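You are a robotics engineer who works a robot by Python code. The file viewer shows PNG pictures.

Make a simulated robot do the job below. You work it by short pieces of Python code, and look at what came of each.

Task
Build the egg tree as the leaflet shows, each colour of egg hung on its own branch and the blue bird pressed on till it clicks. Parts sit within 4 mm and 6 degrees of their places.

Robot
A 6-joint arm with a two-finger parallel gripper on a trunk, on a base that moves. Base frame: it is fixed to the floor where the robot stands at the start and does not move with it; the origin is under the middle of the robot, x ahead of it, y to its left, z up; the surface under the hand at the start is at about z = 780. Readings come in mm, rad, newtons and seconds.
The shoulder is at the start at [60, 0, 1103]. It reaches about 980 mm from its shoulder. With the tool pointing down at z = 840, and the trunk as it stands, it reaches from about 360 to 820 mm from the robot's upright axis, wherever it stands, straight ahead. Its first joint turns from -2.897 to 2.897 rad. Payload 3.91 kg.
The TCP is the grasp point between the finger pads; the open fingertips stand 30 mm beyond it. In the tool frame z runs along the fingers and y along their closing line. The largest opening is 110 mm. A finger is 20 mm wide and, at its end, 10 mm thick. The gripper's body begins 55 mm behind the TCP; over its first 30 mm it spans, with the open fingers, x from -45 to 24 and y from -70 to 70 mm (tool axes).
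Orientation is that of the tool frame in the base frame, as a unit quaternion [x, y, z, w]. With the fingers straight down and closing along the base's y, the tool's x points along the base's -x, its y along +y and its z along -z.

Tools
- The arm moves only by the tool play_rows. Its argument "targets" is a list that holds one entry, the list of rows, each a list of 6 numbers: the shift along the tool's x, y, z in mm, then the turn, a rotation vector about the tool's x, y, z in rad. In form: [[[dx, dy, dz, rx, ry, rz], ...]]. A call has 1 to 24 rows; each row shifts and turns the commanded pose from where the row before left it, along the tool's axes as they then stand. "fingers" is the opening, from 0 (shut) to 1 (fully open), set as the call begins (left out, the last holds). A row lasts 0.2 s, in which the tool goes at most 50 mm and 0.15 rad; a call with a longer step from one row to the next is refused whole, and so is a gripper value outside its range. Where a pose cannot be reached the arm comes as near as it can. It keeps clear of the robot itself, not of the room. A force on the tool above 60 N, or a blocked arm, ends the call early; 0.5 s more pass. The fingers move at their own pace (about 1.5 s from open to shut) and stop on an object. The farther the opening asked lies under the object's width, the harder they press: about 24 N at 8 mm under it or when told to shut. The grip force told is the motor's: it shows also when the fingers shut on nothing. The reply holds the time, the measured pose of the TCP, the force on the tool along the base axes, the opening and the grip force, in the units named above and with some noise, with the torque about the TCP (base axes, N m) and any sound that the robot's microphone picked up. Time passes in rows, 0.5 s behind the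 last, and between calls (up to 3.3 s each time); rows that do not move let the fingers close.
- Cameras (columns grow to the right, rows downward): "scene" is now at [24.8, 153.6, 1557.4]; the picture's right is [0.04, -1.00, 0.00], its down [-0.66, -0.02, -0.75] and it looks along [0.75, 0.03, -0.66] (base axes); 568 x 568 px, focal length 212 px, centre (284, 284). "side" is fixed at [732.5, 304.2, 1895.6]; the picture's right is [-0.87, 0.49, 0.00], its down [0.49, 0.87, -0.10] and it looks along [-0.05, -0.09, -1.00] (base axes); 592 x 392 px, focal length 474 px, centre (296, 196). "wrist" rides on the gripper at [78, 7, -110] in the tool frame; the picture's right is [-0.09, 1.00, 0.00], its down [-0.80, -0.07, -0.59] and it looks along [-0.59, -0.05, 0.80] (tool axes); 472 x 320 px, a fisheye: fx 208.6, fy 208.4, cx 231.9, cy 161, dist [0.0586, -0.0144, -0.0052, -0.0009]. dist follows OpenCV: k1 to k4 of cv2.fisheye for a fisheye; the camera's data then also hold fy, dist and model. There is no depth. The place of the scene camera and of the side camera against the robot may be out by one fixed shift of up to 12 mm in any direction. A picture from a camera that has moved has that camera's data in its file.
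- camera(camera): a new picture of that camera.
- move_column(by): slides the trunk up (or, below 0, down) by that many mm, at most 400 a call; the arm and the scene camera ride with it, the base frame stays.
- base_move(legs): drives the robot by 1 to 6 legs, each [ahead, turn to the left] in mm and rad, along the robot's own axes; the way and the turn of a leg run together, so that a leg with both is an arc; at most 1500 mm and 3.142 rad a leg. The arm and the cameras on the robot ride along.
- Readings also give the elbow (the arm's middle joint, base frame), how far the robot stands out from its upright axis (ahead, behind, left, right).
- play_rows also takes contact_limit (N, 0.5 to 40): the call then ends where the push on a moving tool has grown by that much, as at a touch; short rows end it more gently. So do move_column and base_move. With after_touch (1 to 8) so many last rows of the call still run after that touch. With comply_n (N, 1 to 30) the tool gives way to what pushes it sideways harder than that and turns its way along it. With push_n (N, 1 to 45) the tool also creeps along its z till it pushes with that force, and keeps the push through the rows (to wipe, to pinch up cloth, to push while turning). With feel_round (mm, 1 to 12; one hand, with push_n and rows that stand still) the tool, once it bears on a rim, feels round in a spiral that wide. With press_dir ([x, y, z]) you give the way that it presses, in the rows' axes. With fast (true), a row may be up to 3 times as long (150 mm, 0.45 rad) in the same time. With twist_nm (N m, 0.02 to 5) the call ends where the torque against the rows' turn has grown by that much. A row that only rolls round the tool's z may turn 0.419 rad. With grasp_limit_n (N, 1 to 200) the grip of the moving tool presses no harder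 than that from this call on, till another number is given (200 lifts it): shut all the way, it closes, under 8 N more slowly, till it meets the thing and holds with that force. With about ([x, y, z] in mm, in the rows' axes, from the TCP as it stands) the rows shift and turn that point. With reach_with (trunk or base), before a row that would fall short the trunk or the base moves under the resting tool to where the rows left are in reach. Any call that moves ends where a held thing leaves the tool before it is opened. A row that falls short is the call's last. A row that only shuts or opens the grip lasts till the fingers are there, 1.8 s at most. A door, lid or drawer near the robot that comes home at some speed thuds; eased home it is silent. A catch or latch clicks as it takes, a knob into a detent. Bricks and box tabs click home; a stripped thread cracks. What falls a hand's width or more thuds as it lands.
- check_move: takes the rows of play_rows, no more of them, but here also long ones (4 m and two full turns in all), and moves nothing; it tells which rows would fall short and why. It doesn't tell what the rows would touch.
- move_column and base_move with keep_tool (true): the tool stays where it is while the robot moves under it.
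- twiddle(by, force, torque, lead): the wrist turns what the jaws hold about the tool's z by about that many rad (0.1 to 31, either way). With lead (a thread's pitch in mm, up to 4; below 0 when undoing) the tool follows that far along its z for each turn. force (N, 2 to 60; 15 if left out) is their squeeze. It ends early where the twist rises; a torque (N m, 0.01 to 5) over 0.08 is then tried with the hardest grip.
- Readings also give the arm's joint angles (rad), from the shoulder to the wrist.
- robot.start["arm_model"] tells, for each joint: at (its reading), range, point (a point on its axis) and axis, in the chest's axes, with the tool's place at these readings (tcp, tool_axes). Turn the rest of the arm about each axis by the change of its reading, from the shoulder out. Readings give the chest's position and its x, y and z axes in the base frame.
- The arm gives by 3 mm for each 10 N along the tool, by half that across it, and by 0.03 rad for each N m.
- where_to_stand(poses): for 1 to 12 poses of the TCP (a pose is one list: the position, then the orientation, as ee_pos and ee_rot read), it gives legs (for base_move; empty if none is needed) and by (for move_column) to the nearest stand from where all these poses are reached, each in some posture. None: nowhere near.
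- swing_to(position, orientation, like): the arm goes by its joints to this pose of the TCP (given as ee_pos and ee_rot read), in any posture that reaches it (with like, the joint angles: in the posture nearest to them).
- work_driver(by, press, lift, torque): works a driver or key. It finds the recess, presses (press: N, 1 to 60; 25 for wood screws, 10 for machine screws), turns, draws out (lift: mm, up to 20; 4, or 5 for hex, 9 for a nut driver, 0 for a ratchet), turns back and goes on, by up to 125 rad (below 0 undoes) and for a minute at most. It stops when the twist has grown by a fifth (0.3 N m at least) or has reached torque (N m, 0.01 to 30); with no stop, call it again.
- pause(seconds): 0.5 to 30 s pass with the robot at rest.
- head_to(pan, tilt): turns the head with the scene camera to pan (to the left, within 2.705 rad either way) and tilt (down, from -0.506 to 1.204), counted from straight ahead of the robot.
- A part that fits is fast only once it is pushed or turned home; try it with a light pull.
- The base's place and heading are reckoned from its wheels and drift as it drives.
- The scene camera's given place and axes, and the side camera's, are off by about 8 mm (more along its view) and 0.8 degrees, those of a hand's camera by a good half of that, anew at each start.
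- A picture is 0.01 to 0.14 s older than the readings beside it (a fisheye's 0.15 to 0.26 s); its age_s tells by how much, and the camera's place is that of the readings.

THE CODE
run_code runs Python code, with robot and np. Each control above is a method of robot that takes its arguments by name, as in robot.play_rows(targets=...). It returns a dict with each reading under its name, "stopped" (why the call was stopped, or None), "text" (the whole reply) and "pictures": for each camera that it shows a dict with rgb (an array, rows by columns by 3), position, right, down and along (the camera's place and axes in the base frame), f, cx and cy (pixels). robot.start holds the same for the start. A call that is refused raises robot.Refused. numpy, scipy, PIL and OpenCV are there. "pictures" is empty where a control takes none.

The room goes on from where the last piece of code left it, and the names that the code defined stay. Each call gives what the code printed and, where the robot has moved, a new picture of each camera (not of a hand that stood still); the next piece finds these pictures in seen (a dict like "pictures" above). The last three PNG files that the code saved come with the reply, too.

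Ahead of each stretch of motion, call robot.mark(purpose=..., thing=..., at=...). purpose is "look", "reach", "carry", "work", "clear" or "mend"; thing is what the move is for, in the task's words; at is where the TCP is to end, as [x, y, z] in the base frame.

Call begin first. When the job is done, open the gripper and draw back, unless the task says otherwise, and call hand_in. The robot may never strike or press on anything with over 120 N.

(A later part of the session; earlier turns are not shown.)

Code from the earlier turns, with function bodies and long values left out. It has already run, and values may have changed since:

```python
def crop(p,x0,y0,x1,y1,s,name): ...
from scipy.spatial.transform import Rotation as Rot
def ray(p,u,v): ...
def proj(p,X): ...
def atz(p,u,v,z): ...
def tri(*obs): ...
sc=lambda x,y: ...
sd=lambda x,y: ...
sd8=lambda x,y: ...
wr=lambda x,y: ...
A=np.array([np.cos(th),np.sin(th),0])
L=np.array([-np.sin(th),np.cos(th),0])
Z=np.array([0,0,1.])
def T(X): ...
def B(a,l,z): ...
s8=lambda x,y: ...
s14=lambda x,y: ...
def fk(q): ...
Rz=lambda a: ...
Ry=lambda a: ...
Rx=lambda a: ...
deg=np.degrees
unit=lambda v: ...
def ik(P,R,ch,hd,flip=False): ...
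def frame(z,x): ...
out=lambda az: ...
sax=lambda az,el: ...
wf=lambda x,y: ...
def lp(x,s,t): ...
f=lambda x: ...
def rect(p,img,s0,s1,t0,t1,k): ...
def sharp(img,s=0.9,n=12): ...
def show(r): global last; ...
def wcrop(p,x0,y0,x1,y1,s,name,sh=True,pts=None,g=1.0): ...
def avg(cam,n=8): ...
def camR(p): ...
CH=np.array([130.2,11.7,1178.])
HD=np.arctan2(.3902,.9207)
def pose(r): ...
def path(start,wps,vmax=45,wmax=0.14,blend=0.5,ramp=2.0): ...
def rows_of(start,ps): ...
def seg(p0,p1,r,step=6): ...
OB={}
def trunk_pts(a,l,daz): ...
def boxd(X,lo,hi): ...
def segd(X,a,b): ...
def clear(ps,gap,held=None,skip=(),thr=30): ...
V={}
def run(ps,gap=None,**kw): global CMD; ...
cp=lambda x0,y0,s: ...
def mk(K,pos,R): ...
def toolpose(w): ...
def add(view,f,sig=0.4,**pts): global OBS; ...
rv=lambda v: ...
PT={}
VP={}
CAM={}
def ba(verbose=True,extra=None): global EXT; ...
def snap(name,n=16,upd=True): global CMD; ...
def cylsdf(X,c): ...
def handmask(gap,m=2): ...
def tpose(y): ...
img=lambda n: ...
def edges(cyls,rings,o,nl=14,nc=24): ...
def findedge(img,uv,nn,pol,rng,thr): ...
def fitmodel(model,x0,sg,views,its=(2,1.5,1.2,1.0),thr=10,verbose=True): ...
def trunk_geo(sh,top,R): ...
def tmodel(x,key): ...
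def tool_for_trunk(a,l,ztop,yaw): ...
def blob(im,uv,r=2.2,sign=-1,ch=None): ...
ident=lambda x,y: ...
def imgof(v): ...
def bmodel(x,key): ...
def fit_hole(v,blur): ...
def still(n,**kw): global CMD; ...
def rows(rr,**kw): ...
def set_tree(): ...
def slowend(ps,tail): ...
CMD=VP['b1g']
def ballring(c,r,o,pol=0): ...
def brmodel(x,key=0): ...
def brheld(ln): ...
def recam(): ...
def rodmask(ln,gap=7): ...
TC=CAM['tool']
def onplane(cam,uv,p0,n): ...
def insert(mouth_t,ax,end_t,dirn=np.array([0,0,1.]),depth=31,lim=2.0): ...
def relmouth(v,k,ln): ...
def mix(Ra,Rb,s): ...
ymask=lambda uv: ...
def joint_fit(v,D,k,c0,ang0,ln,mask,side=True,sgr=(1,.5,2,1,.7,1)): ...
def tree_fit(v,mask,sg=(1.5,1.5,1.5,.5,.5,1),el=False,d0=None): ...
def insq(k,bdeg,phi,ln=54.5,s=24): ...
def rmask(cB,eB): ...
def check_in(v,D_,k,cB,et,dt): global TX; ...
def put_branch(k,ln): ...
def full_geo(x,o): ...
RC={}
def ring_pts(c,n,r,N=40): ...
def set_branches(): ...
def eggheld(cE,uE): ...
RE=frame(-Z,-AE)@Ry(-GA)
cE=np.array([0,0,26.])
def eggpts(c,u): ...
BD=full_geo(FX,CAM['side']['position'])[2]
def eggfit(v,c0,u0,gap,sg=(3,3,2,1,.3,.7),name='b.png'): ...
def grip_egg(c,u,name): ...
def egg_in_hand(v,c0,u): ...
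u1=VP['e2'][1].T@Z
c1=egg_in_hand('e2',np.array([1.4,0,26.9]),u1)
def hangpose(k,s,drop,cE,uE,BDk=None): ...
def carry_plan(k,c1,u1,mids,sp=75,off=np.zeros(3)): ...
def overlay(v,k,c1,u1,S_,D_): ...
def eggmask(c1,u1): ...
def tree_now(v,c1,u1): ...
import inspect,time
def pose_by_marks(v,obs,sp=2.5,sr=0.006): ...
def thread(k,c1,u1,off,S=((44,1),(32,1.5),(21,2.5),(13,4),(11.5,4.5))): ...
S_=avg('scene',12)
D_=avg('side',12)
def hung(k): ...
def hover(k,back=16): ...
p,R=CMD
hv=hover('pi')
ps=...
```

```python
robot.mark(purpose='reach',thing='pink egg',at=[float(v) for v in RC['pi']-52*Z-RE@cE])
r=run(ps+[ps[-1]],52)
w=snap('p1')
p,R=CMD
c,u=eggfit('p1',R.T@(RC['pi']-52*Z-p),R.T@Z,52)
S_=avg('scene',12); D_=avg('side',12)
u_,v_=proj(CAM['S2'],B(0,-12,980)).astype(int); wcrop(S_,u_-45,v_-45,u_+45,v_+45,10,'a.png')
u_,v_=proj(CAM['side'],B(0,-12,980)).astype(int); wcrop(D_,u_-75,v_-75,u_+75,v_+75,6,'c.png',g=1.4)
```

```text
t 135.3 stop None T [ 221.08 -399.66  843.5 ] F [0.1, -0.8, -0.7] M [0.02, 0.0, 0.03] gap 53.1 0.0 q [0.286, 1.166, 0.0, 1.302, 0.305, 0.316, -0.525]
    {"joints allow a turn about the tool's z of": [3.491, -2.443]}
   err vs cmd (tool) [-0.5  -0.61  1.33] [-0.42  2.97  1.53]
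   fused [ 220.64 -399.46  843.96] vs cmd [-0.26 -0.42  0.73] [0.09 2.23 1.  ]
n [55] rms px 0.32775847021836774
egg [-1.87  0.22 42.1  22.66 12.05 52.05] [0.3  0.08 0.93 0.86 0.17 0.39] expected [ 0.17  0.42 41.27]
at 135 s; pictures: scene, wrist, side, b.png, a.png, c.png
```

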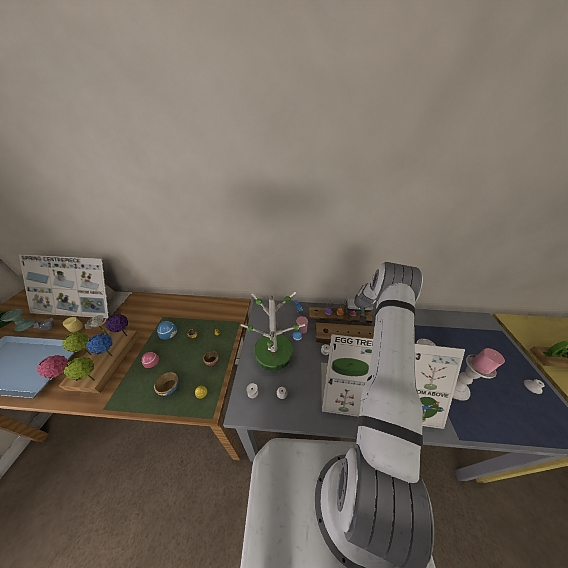

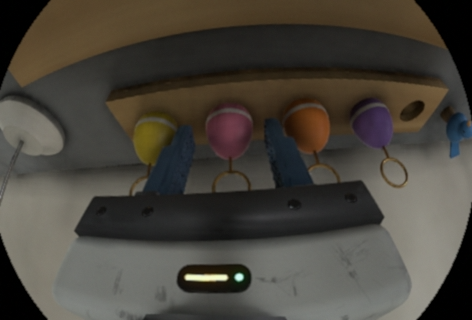

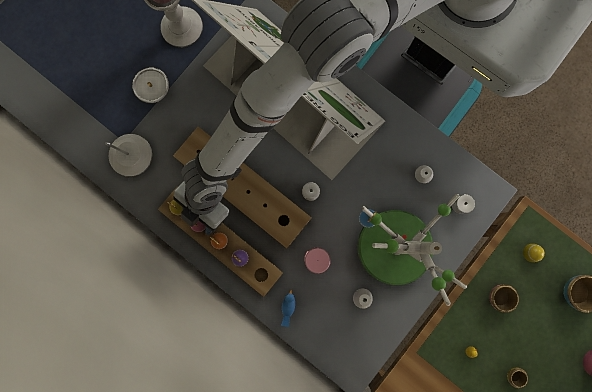

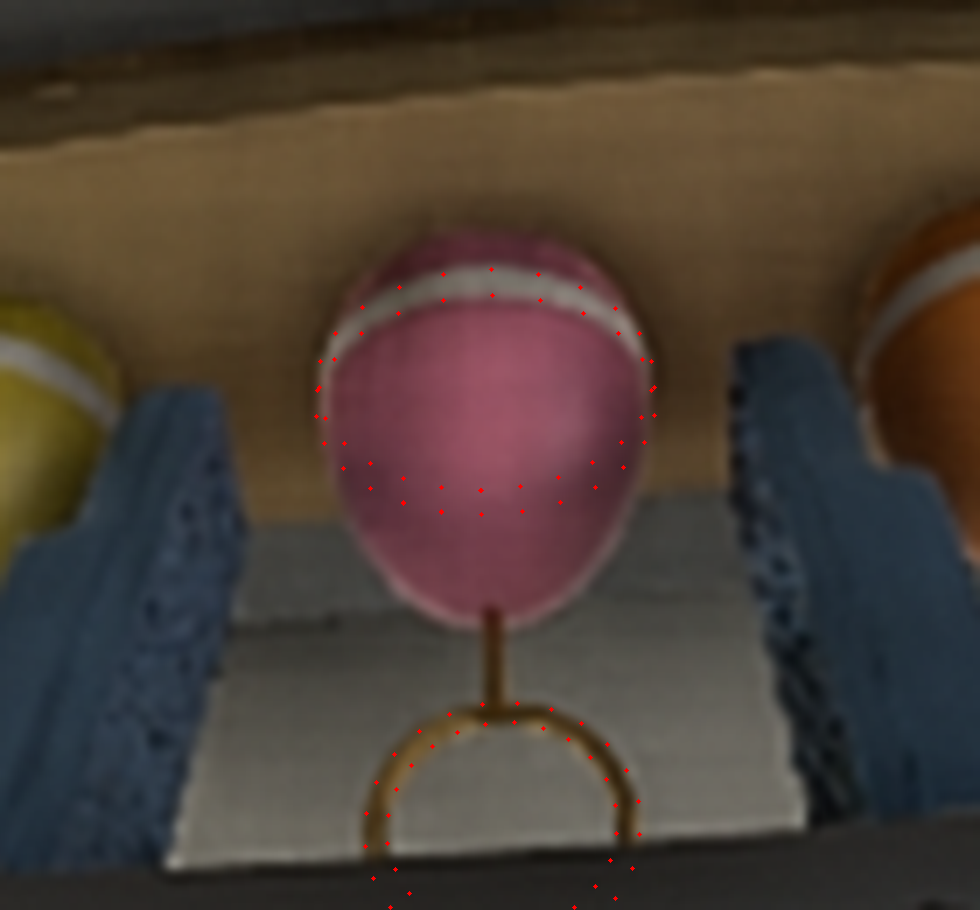

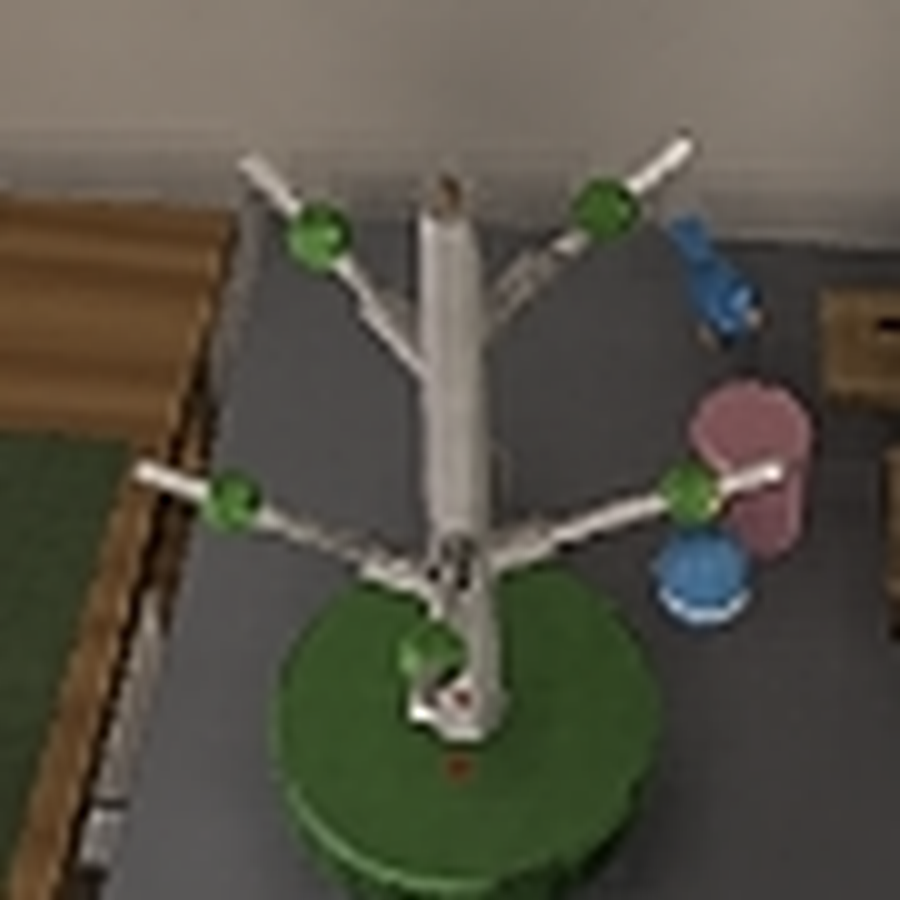

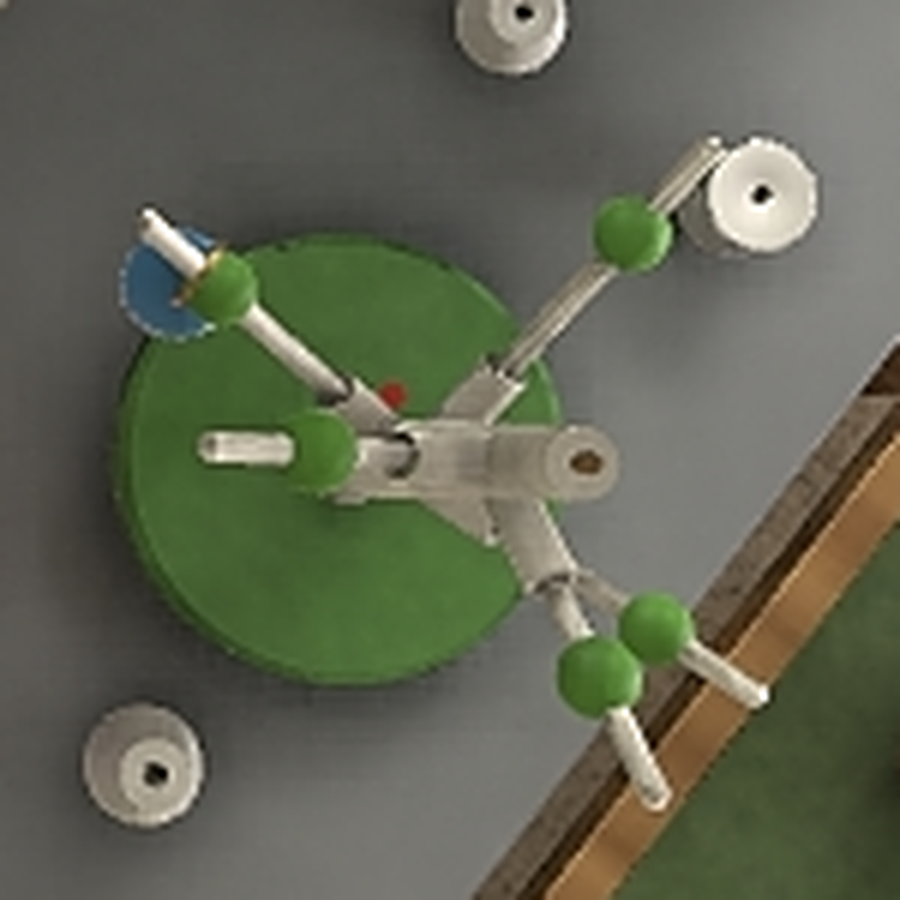

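```python
def take_egg(k,c,u,name):
    p0,R0=CMD; cw=p0+R0@c; d=c-cE
    run([(p0+R0@(d*[min(1,s*1.6),min(1,s*1.6),s]),R0) for s in(.25,.55,.82,1)],46,contact_limit=8)
    run([CMD],0,grasp_limit_n=12); snap(name)
    p,R=VP[name]; u1=R.T@Z; c0=R.T@(cw-p); c0[1]=0
    c1=egg_in_hand(name,c0,u1); print(c0,c1,u1)
    OB.pop('e'+k,None)
    wcrop(V[name],160,70,300,200,7,'b.png',g=1.4,pts=proj(TC,eggpts(c1,u1)))
    return c1,u1
c1,u1=take_egg('pi',c,u,'p2')
```

```text
t 136.7 stop None T [ 229.36 -400.01  829.1 ] F [0.7, 0.5, 0.2] M [0.03, -0.02, 0.03] gap 44.8 0.1 q [0.283, 1.211, 0.0, 1.246, 0.288, 0.328, -0.504]
    {"joints allow a turn about the tool's z of": [3.491, -2.443]}
   err vs cmd (tool) [-0.7  -0.61  0.94] [ 0.32  3.17 -3.64]
t 137.7 stop None T [ 229.77 -400.07  828.6 ] F [-0.3, 0.1, -0.6] M [0.03, 0.01, -0.02] gap 36.0 10.3 q [0.281, 1.213, 0.0, 1.243, 0.284, 0.332, -0.501]
    {'mean force': [-0.19, 0.06, 0.11], "joints allow a turn about the tool's z of": [3.491, -2.443]}
   err vs cmd (tool) [-0.89 -0.66  1.56] [ 0.03  5.47 -3.2 ]
   fused [ 229.24 -399.57  829.01] vs cmd [-0.55 -0.17  0.98] [-0.26  4.02 -1.84]
band -0.5 ring -0.4
[ 0.45  0.   25.03] [ 0.05  0.   24.81] [-0.37 -0.   -0.93]
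at 138 s; pictures: scene, wrist, side, b.png
```

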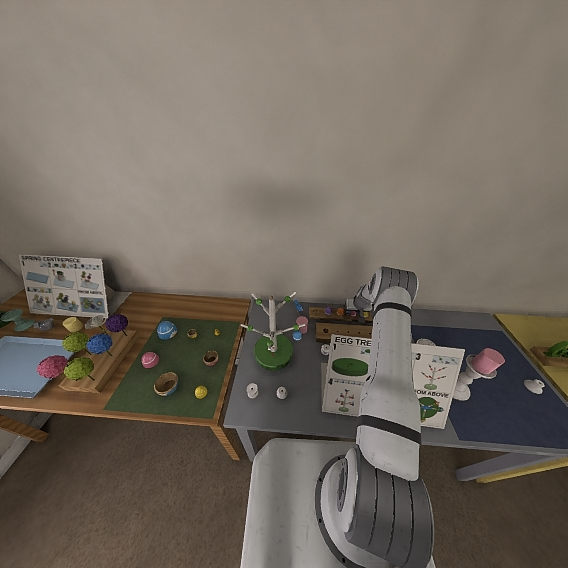

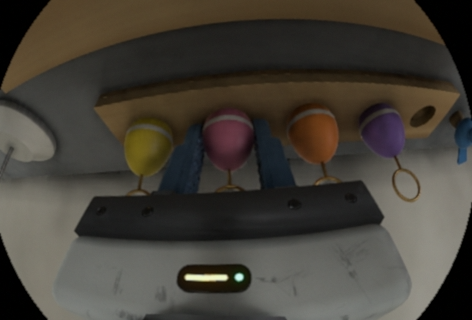

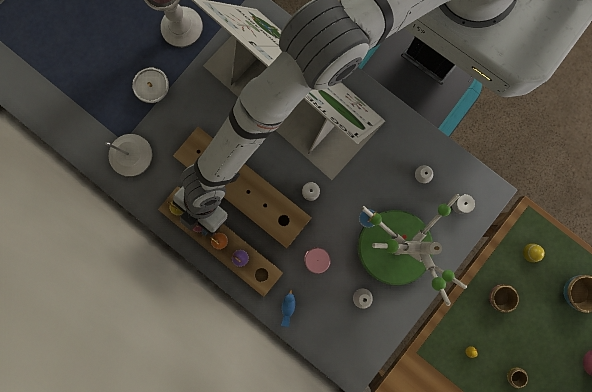

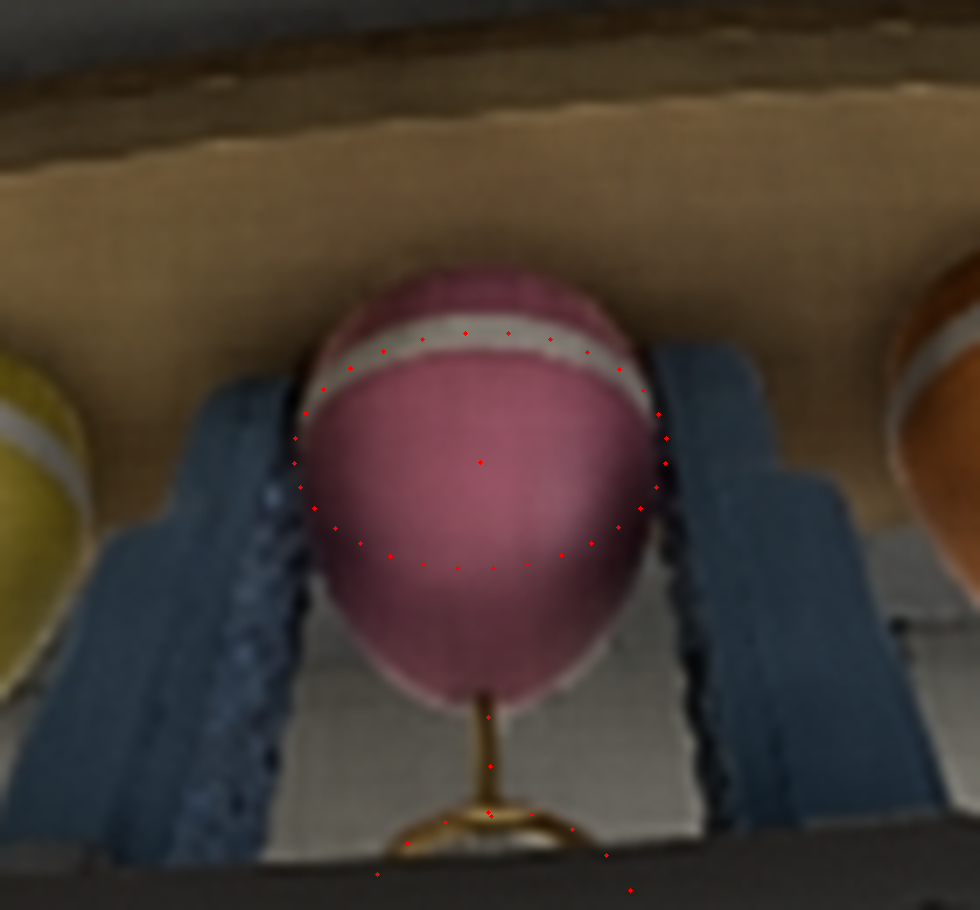

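```python
ps=carry_plan('pi',c1,u1,[(B(190,-230,1060),.2),(B(130,-50,1140),.5),(B(70,130,1110),.85),(B(-25,185,1030),1)],sp=75)
for q in ps: print(T(q[0]).round(),end=' ')
print()
for q in ps[::2]: print(np.round(ik(q[0],q[1],CH,HD)[0],2) if isinstance(ik(q[0],q[1],CH,HD),(tuple,list)) else ik(q[0],q[1],CH,HD))
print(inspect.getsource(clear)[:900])
```

```text
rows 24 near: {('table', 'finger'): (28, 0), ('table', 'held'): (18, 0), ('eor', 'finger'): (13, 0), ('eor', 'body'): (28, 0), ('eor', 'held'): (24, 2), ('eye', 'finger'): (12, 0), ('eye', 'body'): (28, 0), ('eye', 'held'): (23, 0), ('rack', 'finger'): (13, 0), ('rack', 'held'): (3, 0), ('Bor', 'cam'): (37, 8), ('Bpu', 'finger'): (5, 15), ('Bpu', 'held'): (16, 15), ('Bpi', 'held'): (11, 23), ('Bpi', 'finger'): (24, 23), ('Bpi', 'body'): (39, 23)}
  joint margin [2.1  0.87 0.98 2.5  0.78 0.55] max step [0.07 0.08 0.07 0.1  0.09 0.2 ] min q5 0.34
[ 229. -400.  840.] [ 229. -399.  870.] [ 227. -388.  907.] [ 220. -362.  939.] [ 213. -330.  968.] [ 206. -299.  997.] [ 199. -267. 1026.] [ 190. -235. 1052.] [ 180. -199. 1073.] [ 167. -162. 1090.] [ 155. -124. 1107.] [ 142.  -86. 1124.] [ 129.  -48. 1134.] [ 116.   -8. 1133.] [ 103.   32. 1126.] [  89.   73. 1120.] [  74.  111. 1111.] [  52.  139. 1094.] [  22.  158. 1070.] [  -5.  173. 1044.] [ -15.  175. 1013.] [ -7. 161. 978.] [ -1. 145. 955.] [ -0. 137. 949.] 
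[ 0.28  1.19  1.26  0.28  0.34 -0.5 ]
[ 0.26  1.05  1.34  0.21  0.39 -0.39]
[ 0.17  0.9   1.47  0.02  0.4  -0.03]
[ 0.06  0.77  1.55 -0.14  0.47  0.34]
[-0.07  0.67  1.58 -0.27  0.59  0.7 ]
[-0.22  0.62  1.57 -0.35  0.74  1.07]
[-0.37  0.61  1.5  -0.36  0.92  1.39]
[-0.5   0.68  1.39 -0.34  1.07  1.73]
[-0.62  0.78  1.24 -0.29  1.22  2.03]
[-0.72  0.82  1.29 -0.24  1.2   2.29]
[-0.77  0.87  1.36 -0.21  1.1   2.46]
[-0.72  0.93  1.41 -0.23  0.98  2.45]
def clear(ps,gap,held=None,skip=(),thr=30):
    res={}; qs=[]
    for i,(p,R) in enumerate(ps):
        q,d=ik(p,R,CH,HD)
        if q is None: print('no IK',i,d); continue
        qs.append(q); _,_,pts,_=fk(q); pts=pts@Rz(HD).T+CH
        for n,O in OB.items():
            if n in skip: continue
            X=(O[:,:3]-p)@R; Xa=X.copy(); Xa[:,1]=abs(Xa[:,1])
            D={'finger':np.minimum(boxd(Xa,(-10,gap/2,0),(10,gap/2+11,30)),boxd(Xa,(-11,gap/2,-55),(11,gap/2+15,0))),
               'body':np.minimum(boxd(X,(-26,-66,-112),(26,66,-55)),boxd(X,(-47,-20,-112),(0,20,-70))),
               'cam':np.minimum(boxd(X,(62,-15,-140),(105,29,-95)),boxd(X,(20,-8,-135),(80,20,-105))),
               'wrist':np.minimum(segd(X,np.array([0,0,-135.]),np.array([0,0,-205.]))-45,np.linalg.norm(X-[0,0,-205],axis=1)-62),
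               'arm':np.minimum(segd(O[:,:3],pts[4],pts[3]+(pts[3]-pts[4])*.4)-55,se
at 138 s; pictures: none, as the robot has not moved
```

```python
def carry_plan(k,c1,u1,mids,sp=75,off=np.zeros(3),lift=75,vmax=49.5,thr=45):
    p,R=CMD; pre=hangpose(k,54,1,c1,u1); pp=hangpose(k,sp,0,c1,u1)
    ps=path(CMD,[(p+Z*lift,R)]+[(X,mix(R,pre[1],s)) for X,s in mids]+[(pp[0]+off,pp[1]),(pre[0]+off,pre[1])],vmax=vmax,wmax=.148,ramp=2); clear(ps,38,eggheld(c1,u1),thr=thr); return ps
offk=0.5*A-1*L
ps=carry_plan('pi',c1,u1,[(B(195,-230,1070),.2),(B(155,-50,1135),.5),(B(110,140,1100),.85),(B(-10,190,1010),1)],sp=78,off=offk)
for q in ps: print(T(q[0]).round(),end=' ')
```

```text
rows 22 near: {('table', 'finger'): (29, 0), ('table', 'held'): (19, 0), ('eor', 'finger'): (13, 0), ('eor', 'body'): (29, 0), ('eor', 'held'): (25, 2), ('eye', 'finger'): (12, 0), ('eye', 'body'): (29, 0), ('eye', 'held'): (24, 0), ('rack', 'finger'): (14, 0), ('rack', 'held'): (4, 0), ('Bor', 'cam'): (42, 8), ('Bpu', 'finger'): (37, 14), ('Bpi', 'held'): (11, 21), ('Bpi', 'finger'): (23, 21), ('Bpi', 'body'): (38, 21)}
  joint margin [2.11 0.87 1.01 2.51 0.71 0.55] max step [0.08 0.09 0.12 0.1  0.1  0.22] min q5 0.34
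[ 229. -400.  841.] [ 229. -398.  874.] [ 226. -383.  915.] [ 220. -353.  949.] [ 213. -319.  982.] [ 206. -286. 1016.] [ 199. -251. 1048.] [ 191. -213. 1074.] [ 182. -170. 1092.] [ 172. -126. 1108.] [ 162.  -82. 1123.] [ 152.  -37. 1129.] [ 141.    8. 1124.] [ 131.   53. 1116.] [ 120.   99. 1107.] [ 101.  135. 1093.] [  70.  157. 1070.] [  34.  172. 1043.] [   5.  180. 1014.] [ -3. 167. 980.] [ -0. 146. 956.] [  0. 136. 949.]
at 138 s; pictures: none, as the robot has not moved
```

```python
robot.mark(purpose='carry',thing='pink egg',at=[float(v) for v in hangpose('pi',11.5,4.5,c1,u1)[0]])
r=run(ps+[ps[-1]]*1)
w=snap('p3')
S_=avg('scene',12); D_=avg('side',12)
overlay('p3','pi',c1,u1,S_,D_)
ks=['v1','v2','v3','v4','dot','cand','yel']
wcrop(V['p3'],60,0,400,210,4,'b.png',g=1.2,pts=proj(CAM['p3'],np.array([PT[k] for k in ks])))
print({k:((proj(CAM['p3'],PT[k])+.5-[60,0])*4).round() for k in ks})
print(egg_in_hand('p3',c1,u1))
```

```text
t 142.5 stop None T [ -1.2  134.96 950.2 ] F [0.0, -0.4, 0.1] M [-0.02, 0.0, 0.02] gap 36.0 10.2 q [-0.705, 0.93, 0.0, 1.442, -0.244, 0.956, 2.449]
    {"joints allow a turn about the tool's z of": [0.524, -5.411]}
   err vs cmd (tool) [-1.72 -1.42 -0.88] [-1.57 -0.18  2.04]
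   fused [ -1.17 135.52 949.79] vs cmd [-1.07 -1.39 -0.63] [-3.01 -0.67  1.08]
{'v1': array([339., 701.]), 'v2': array([228., 530.]), 'v3': array([1055.,  569.]), 'v4': array([759., 847.]), 'dot': array([632., 603.]), 'cand': array([991., 796.]), 'yel': array([ 960., -242.])}
band 0.3 ring -0.3
[ 0.05  0.   24.81]
at 142 s; pictures: scene, wrist, side, a.png, c.png, b.png
```

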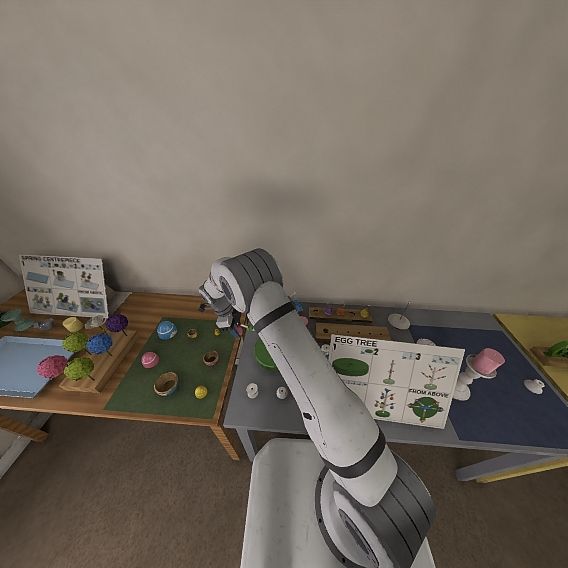

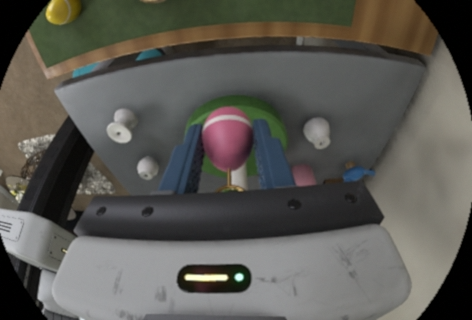

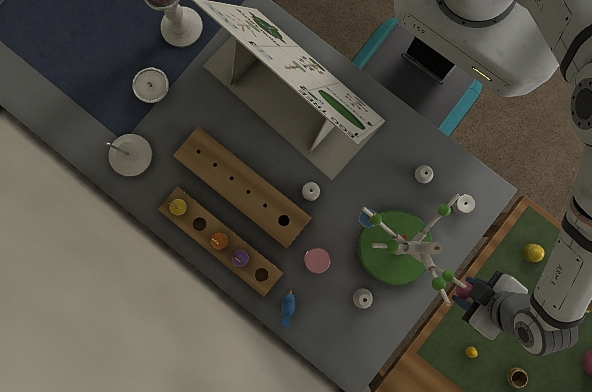

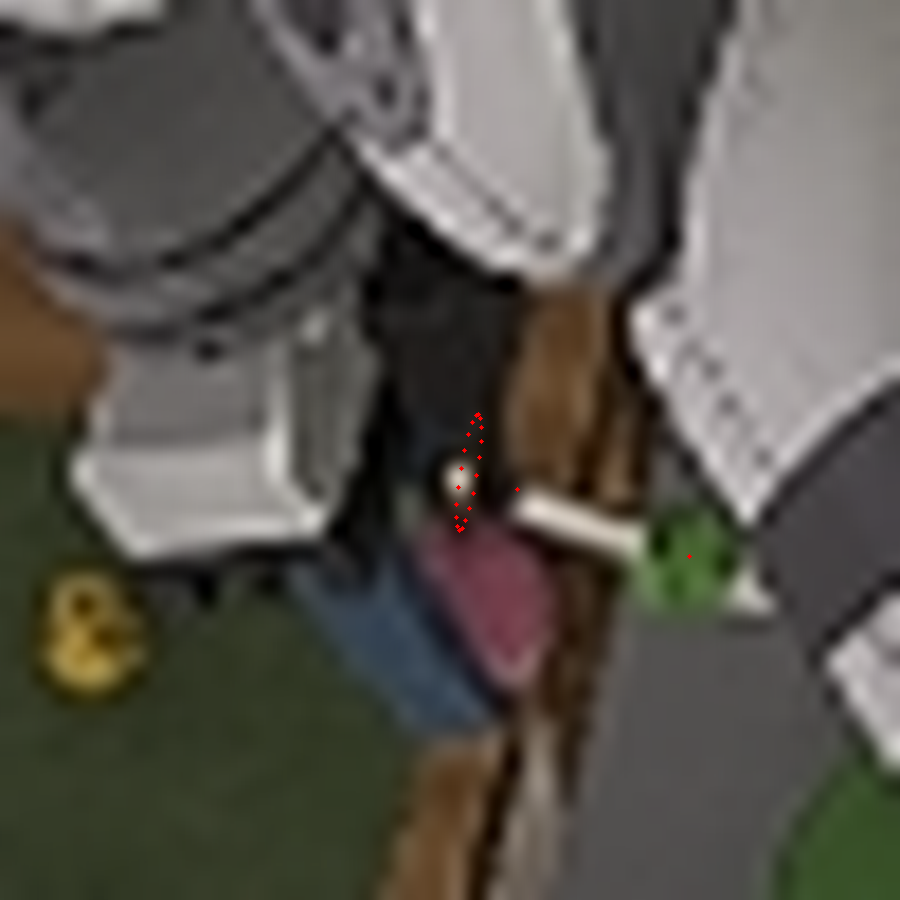

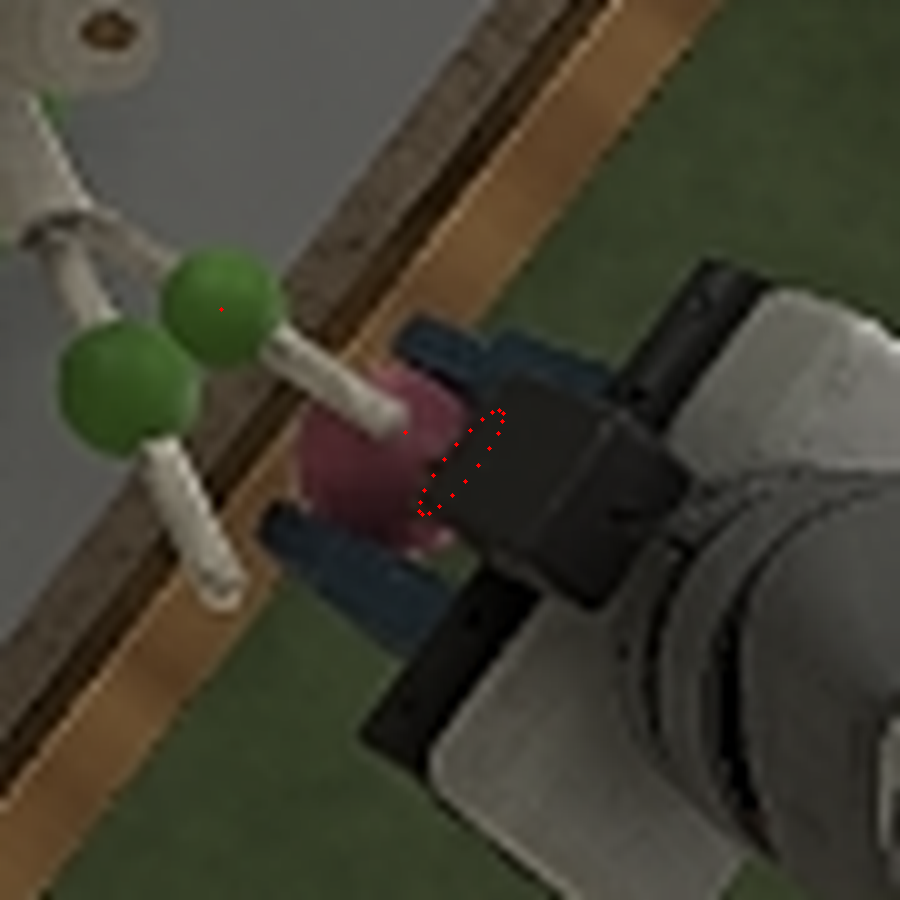

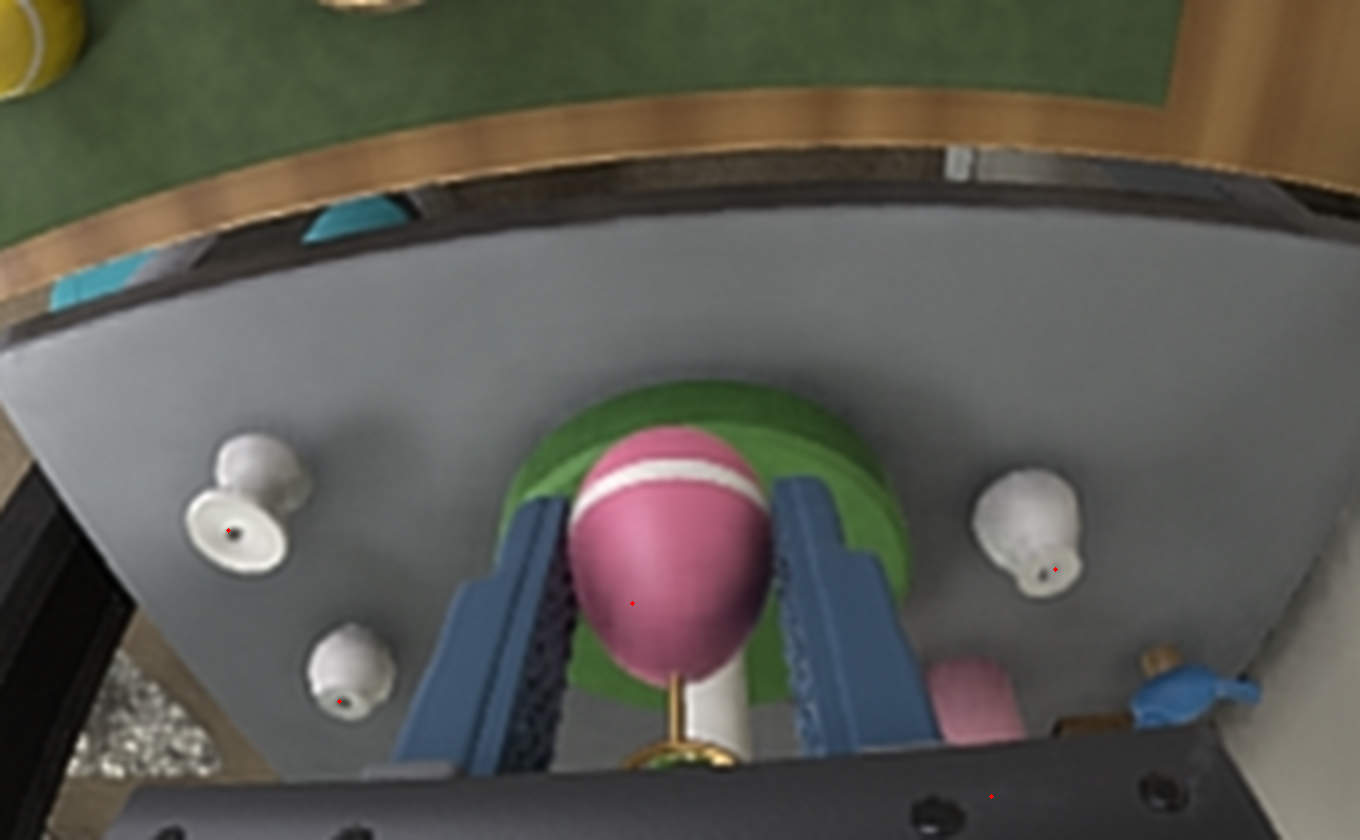

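```python
ps=thread('pi',c1,u1,offk-0.5*Z)
clear(ps,38,eggheld(c1,u1),thr=30)
r=run(ps+[ps[-1]],contact_limit=4)
w=snap('p4')
S_=avg('scene',12); D_=avg('side',12)
overlay('p4','pi',c1,u1,S_,D_)
wcrop(V['p4'],60,0,400,210,4,'b.png',g=1.2)
print(egg_in_hand('p4',c1,u1))
```

```text
rows 5 near: {('Bpi', 'finger'): (13, 4), ('Bpi', 'held'): (2, 4), ('Bpi', 'body'): (4, 4)}
  joint margin [2.17 1.13 1.04 2.59 1.07 0.56] max step [0.01 0.   0.03 0.01 0.03 0.  ] min q5 0.86
t 144.9 stop None T [  1.06  98.39 923.4 ] F [0.1, 0.5, 0.5] M [0.0, 0.01, 0.01] gap 36.0 10.1 q [-0.66, 0.935, 0.0, 1.525, -0.274, 0.862, 2.44]
    {"joints allow a turn about the tool's z of": [0.524, -5.411]}
   err vs cmd (tool) [-1.    0.76  0.64] [-1.57 -0.18  2.04]
   fused [  0.37  99.03 923.32] vs cmd [-0.37  0.08  0.55] [-3.2  -0.9   1.09]
band 0.3 ring -0.0
[ 0.18  0.   24.88]
at 145 s; pictures: scene, wrist, side, a.png, c.png, b.png
```

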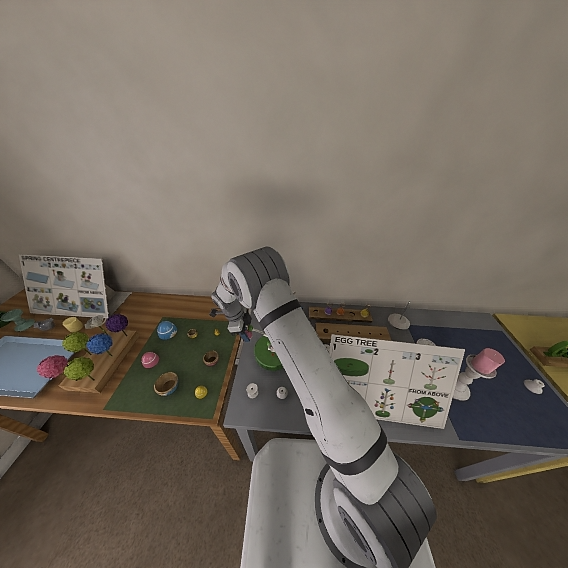

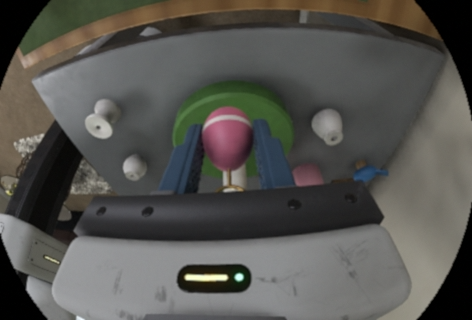

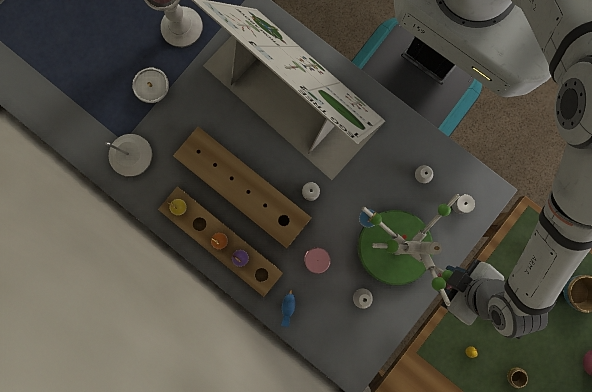

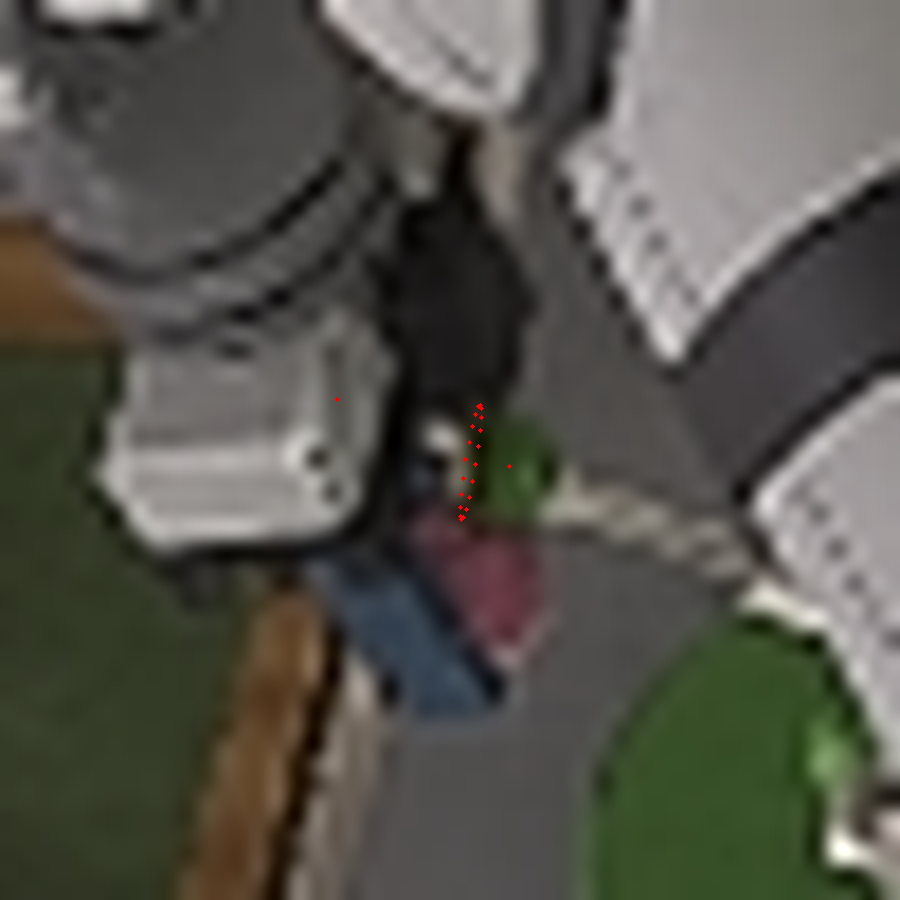

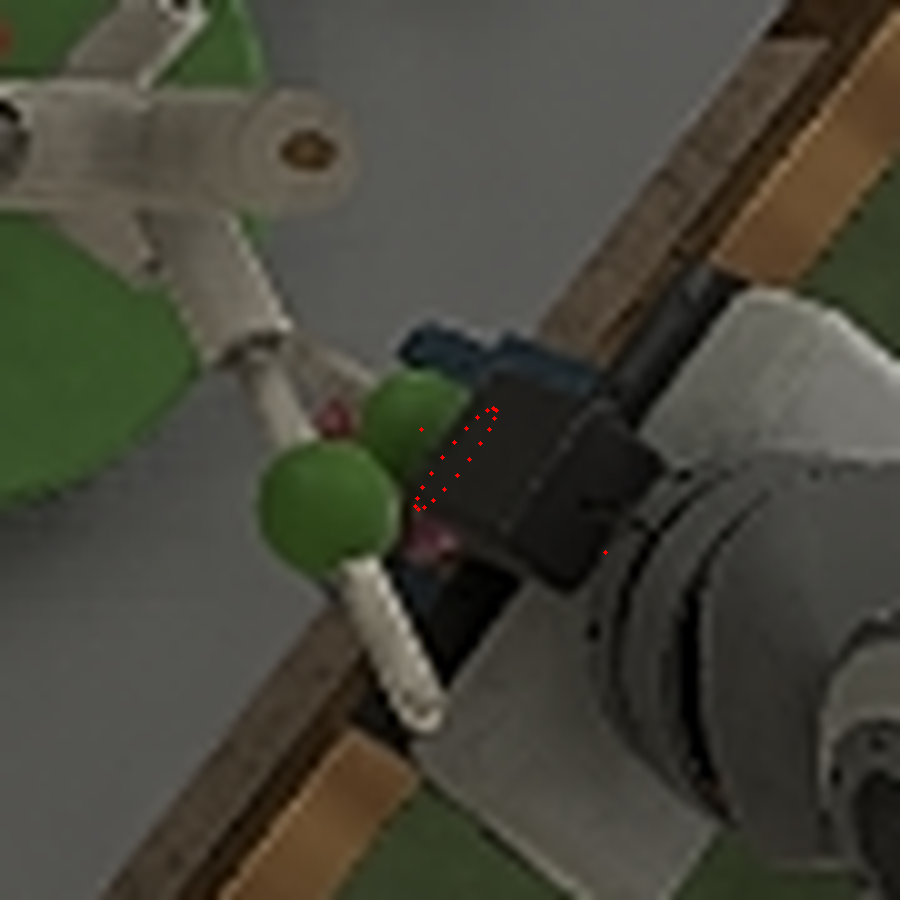

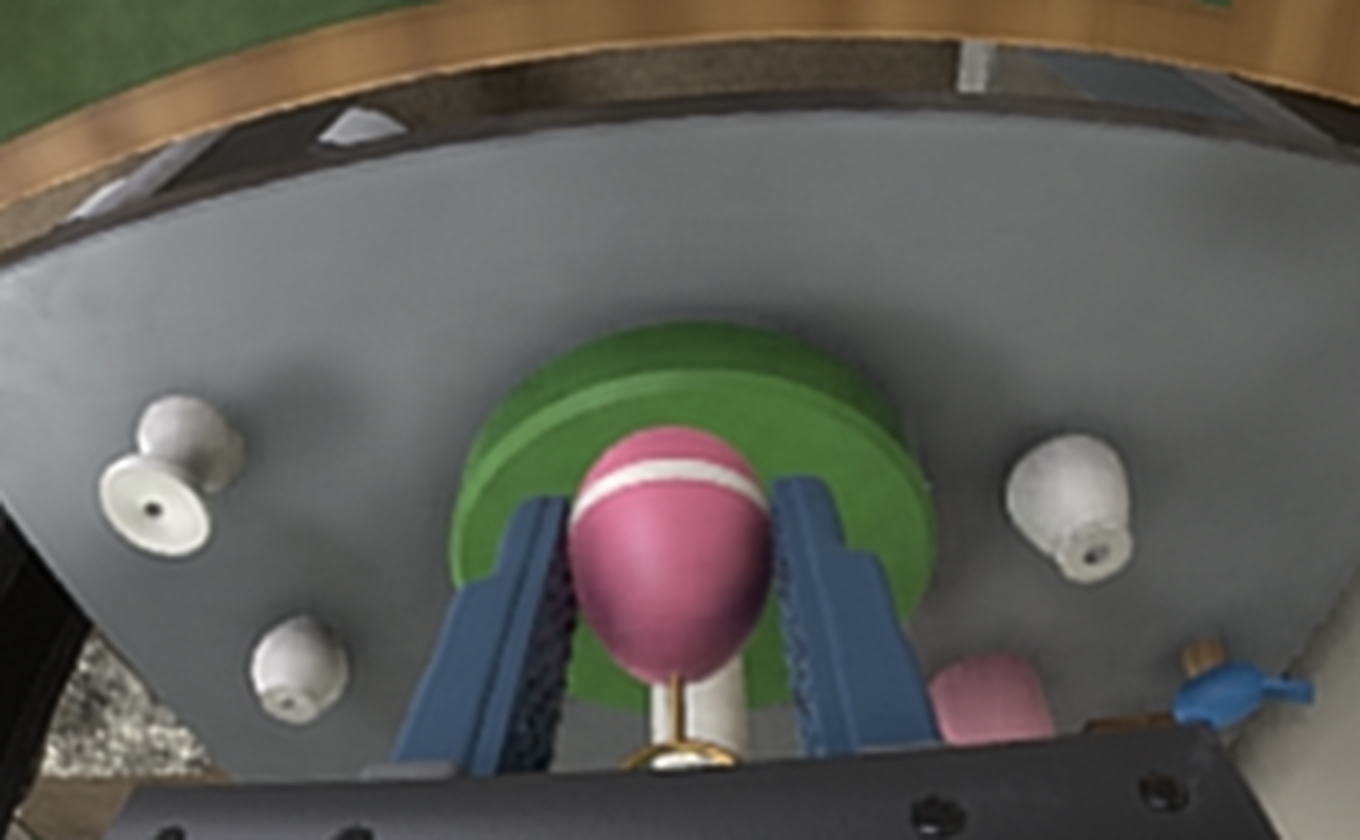

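```python
p,R=CMD; hv=hover('ye'); OB['hpi']=hung('pi')
ps=path(CMD,[(p-R[:,2]*105+R[:,0]*30,R),(B(110,140,1100),mix(R,RE,.15)),(B(155,-50,1125),mix(R,RE,.5)),(B(195,-250,1050),mix(R,RE,.8)),(hv[0]-RE[:,2]*80,RE),hv],vmax=49.5,wmax=.148,ramp=2)
clear(ps,54,thr=40)
for q in ps: print(T(q[0]).round(),end=' ')
```

```text
rows 23 near: {('Bpi', 'finger'): (21, 0), ('Bpi', 'body'): (15, 0), ('hpi', 'finger'): (8, 0), ('hpi', 'body'): (31, 0), ('Bpu', 'finger'): (29, 6), ('Bor', 'cam'): (31, 12), ('eye', 'finger'): (11, 22), ('rack', 'finger'): (18, 22), ('table', 'finger'): (33, 22), ('eye', 'body'): (36, 22)}
  joint margin [2.15 0.86 1.   2.5  0.73 0.56] max step [0.08 0.1  0.12 0.13 0.1  0.24] min q5 0.36
[  0. 105. 933.] [  0. 122. 962.] [   4.  143. 1001.] [  25.  151. 1034.] [  60.  147. 1063.] [  94.  137. 1088.] [ 116.  108. 1103.] [ 128.   64. 1110.] [ 139.   18. 1116.] [ 150.  -28. 1120.] [ 159.  -72. 1115.] [ 168. -116. 1100.] [ 177. -160. 1084.] [ 186. -204. 1067.] [ 192. -247. 1049.] [ 194. -288. 1026.] [ 193. -328. 1001.] [ 192. -369.  976.] [ 190. -409.  950.] [ 192. -443.  922.] [ 202. -458.  886.] [ 214. -460.  855.] [ 219. -460.  845.]
at 145 s; pictures: none, as the robot has not moved
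```

```python
robot.mark(purpose='clear',thing='pink egg',at=[float(v) for v in p-R[:,2]*100])
r=run([CMD],53)
robot.mark(purpose='reach',thing='yellow egg',at=[float(v) for v in RC['ye']-52*Z-RE@cE])
r=run(ps+[ps[-1]])
w=snap('y1')
p,R=CMD
c,u=eggfit('y1',R.T@(RC['ye']-52*Z-p),R.T@Z,52)
def looktree():
    global S_,D_
    S_=avg('scene',12); D_=avg('side',12)
    u_,v_=proj(CAM['S2'],B(0,-12,980)).astype(int); wcrop(S_,u_-45,v_-45,u_+45,v_+45,10,'a.png')
    u_,v_=proj(CAM['side'],B(0,-12,980)).astype(int); wcrop(D_,u_-75,v_-75,u_+75,v_+75,6,'c.png',g=1.4)
looktree()
```

```text
t 145.7 stop None T [  1.26  98.63 923.  ] F [-0.1, -0.8, -0.1] M [0.03, 0.0, -0.03] gap 52.8 0.0 q [-0.66, 0.935, 0.0, 1.525, -0.274, 0.862, 2.44]
    {'mean force': [-0.3, -0.31, -0.17], "joints allow a turn about the tool's z of": [0.524, -5.411]}
   err vs cmd (tool) [-0.3   0.89  0.42] [ 0.53 -0.93  1.09]
t 151.1 stop None T [ 218.97 -459.61  842.8 ] F [0.0, -0.5, 1.0] M [-0.03, 0.0, -0.01] gap 52.8 0.0 q [0.374, 1.203, 0.0, 1.22, 0.335, 0.382, -0.632]
    {"joints allow a turn about the tool's z of": [3.665, -2.269]}
   err vs cmd (tool) [0.49 0.05 1.68] [ 0.11  7.7  -2.2 ]
   fused [ 217.66 -458.93  843.11] vs cmd [1.61 0.7  0.9 ] [ 0.39  6.79 -1.13]
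n [51] rms px 0.3281774395798223
egg [-5.39 -2.31 41.15 22.3  12.19 52.26] [0.44 0.12 1.18 0.87 0.24 0.49] expected [-1.89 -0.69 41.09]
at 151 s; pictures: scene, wrist, side, b.png, a.png, c.png
```

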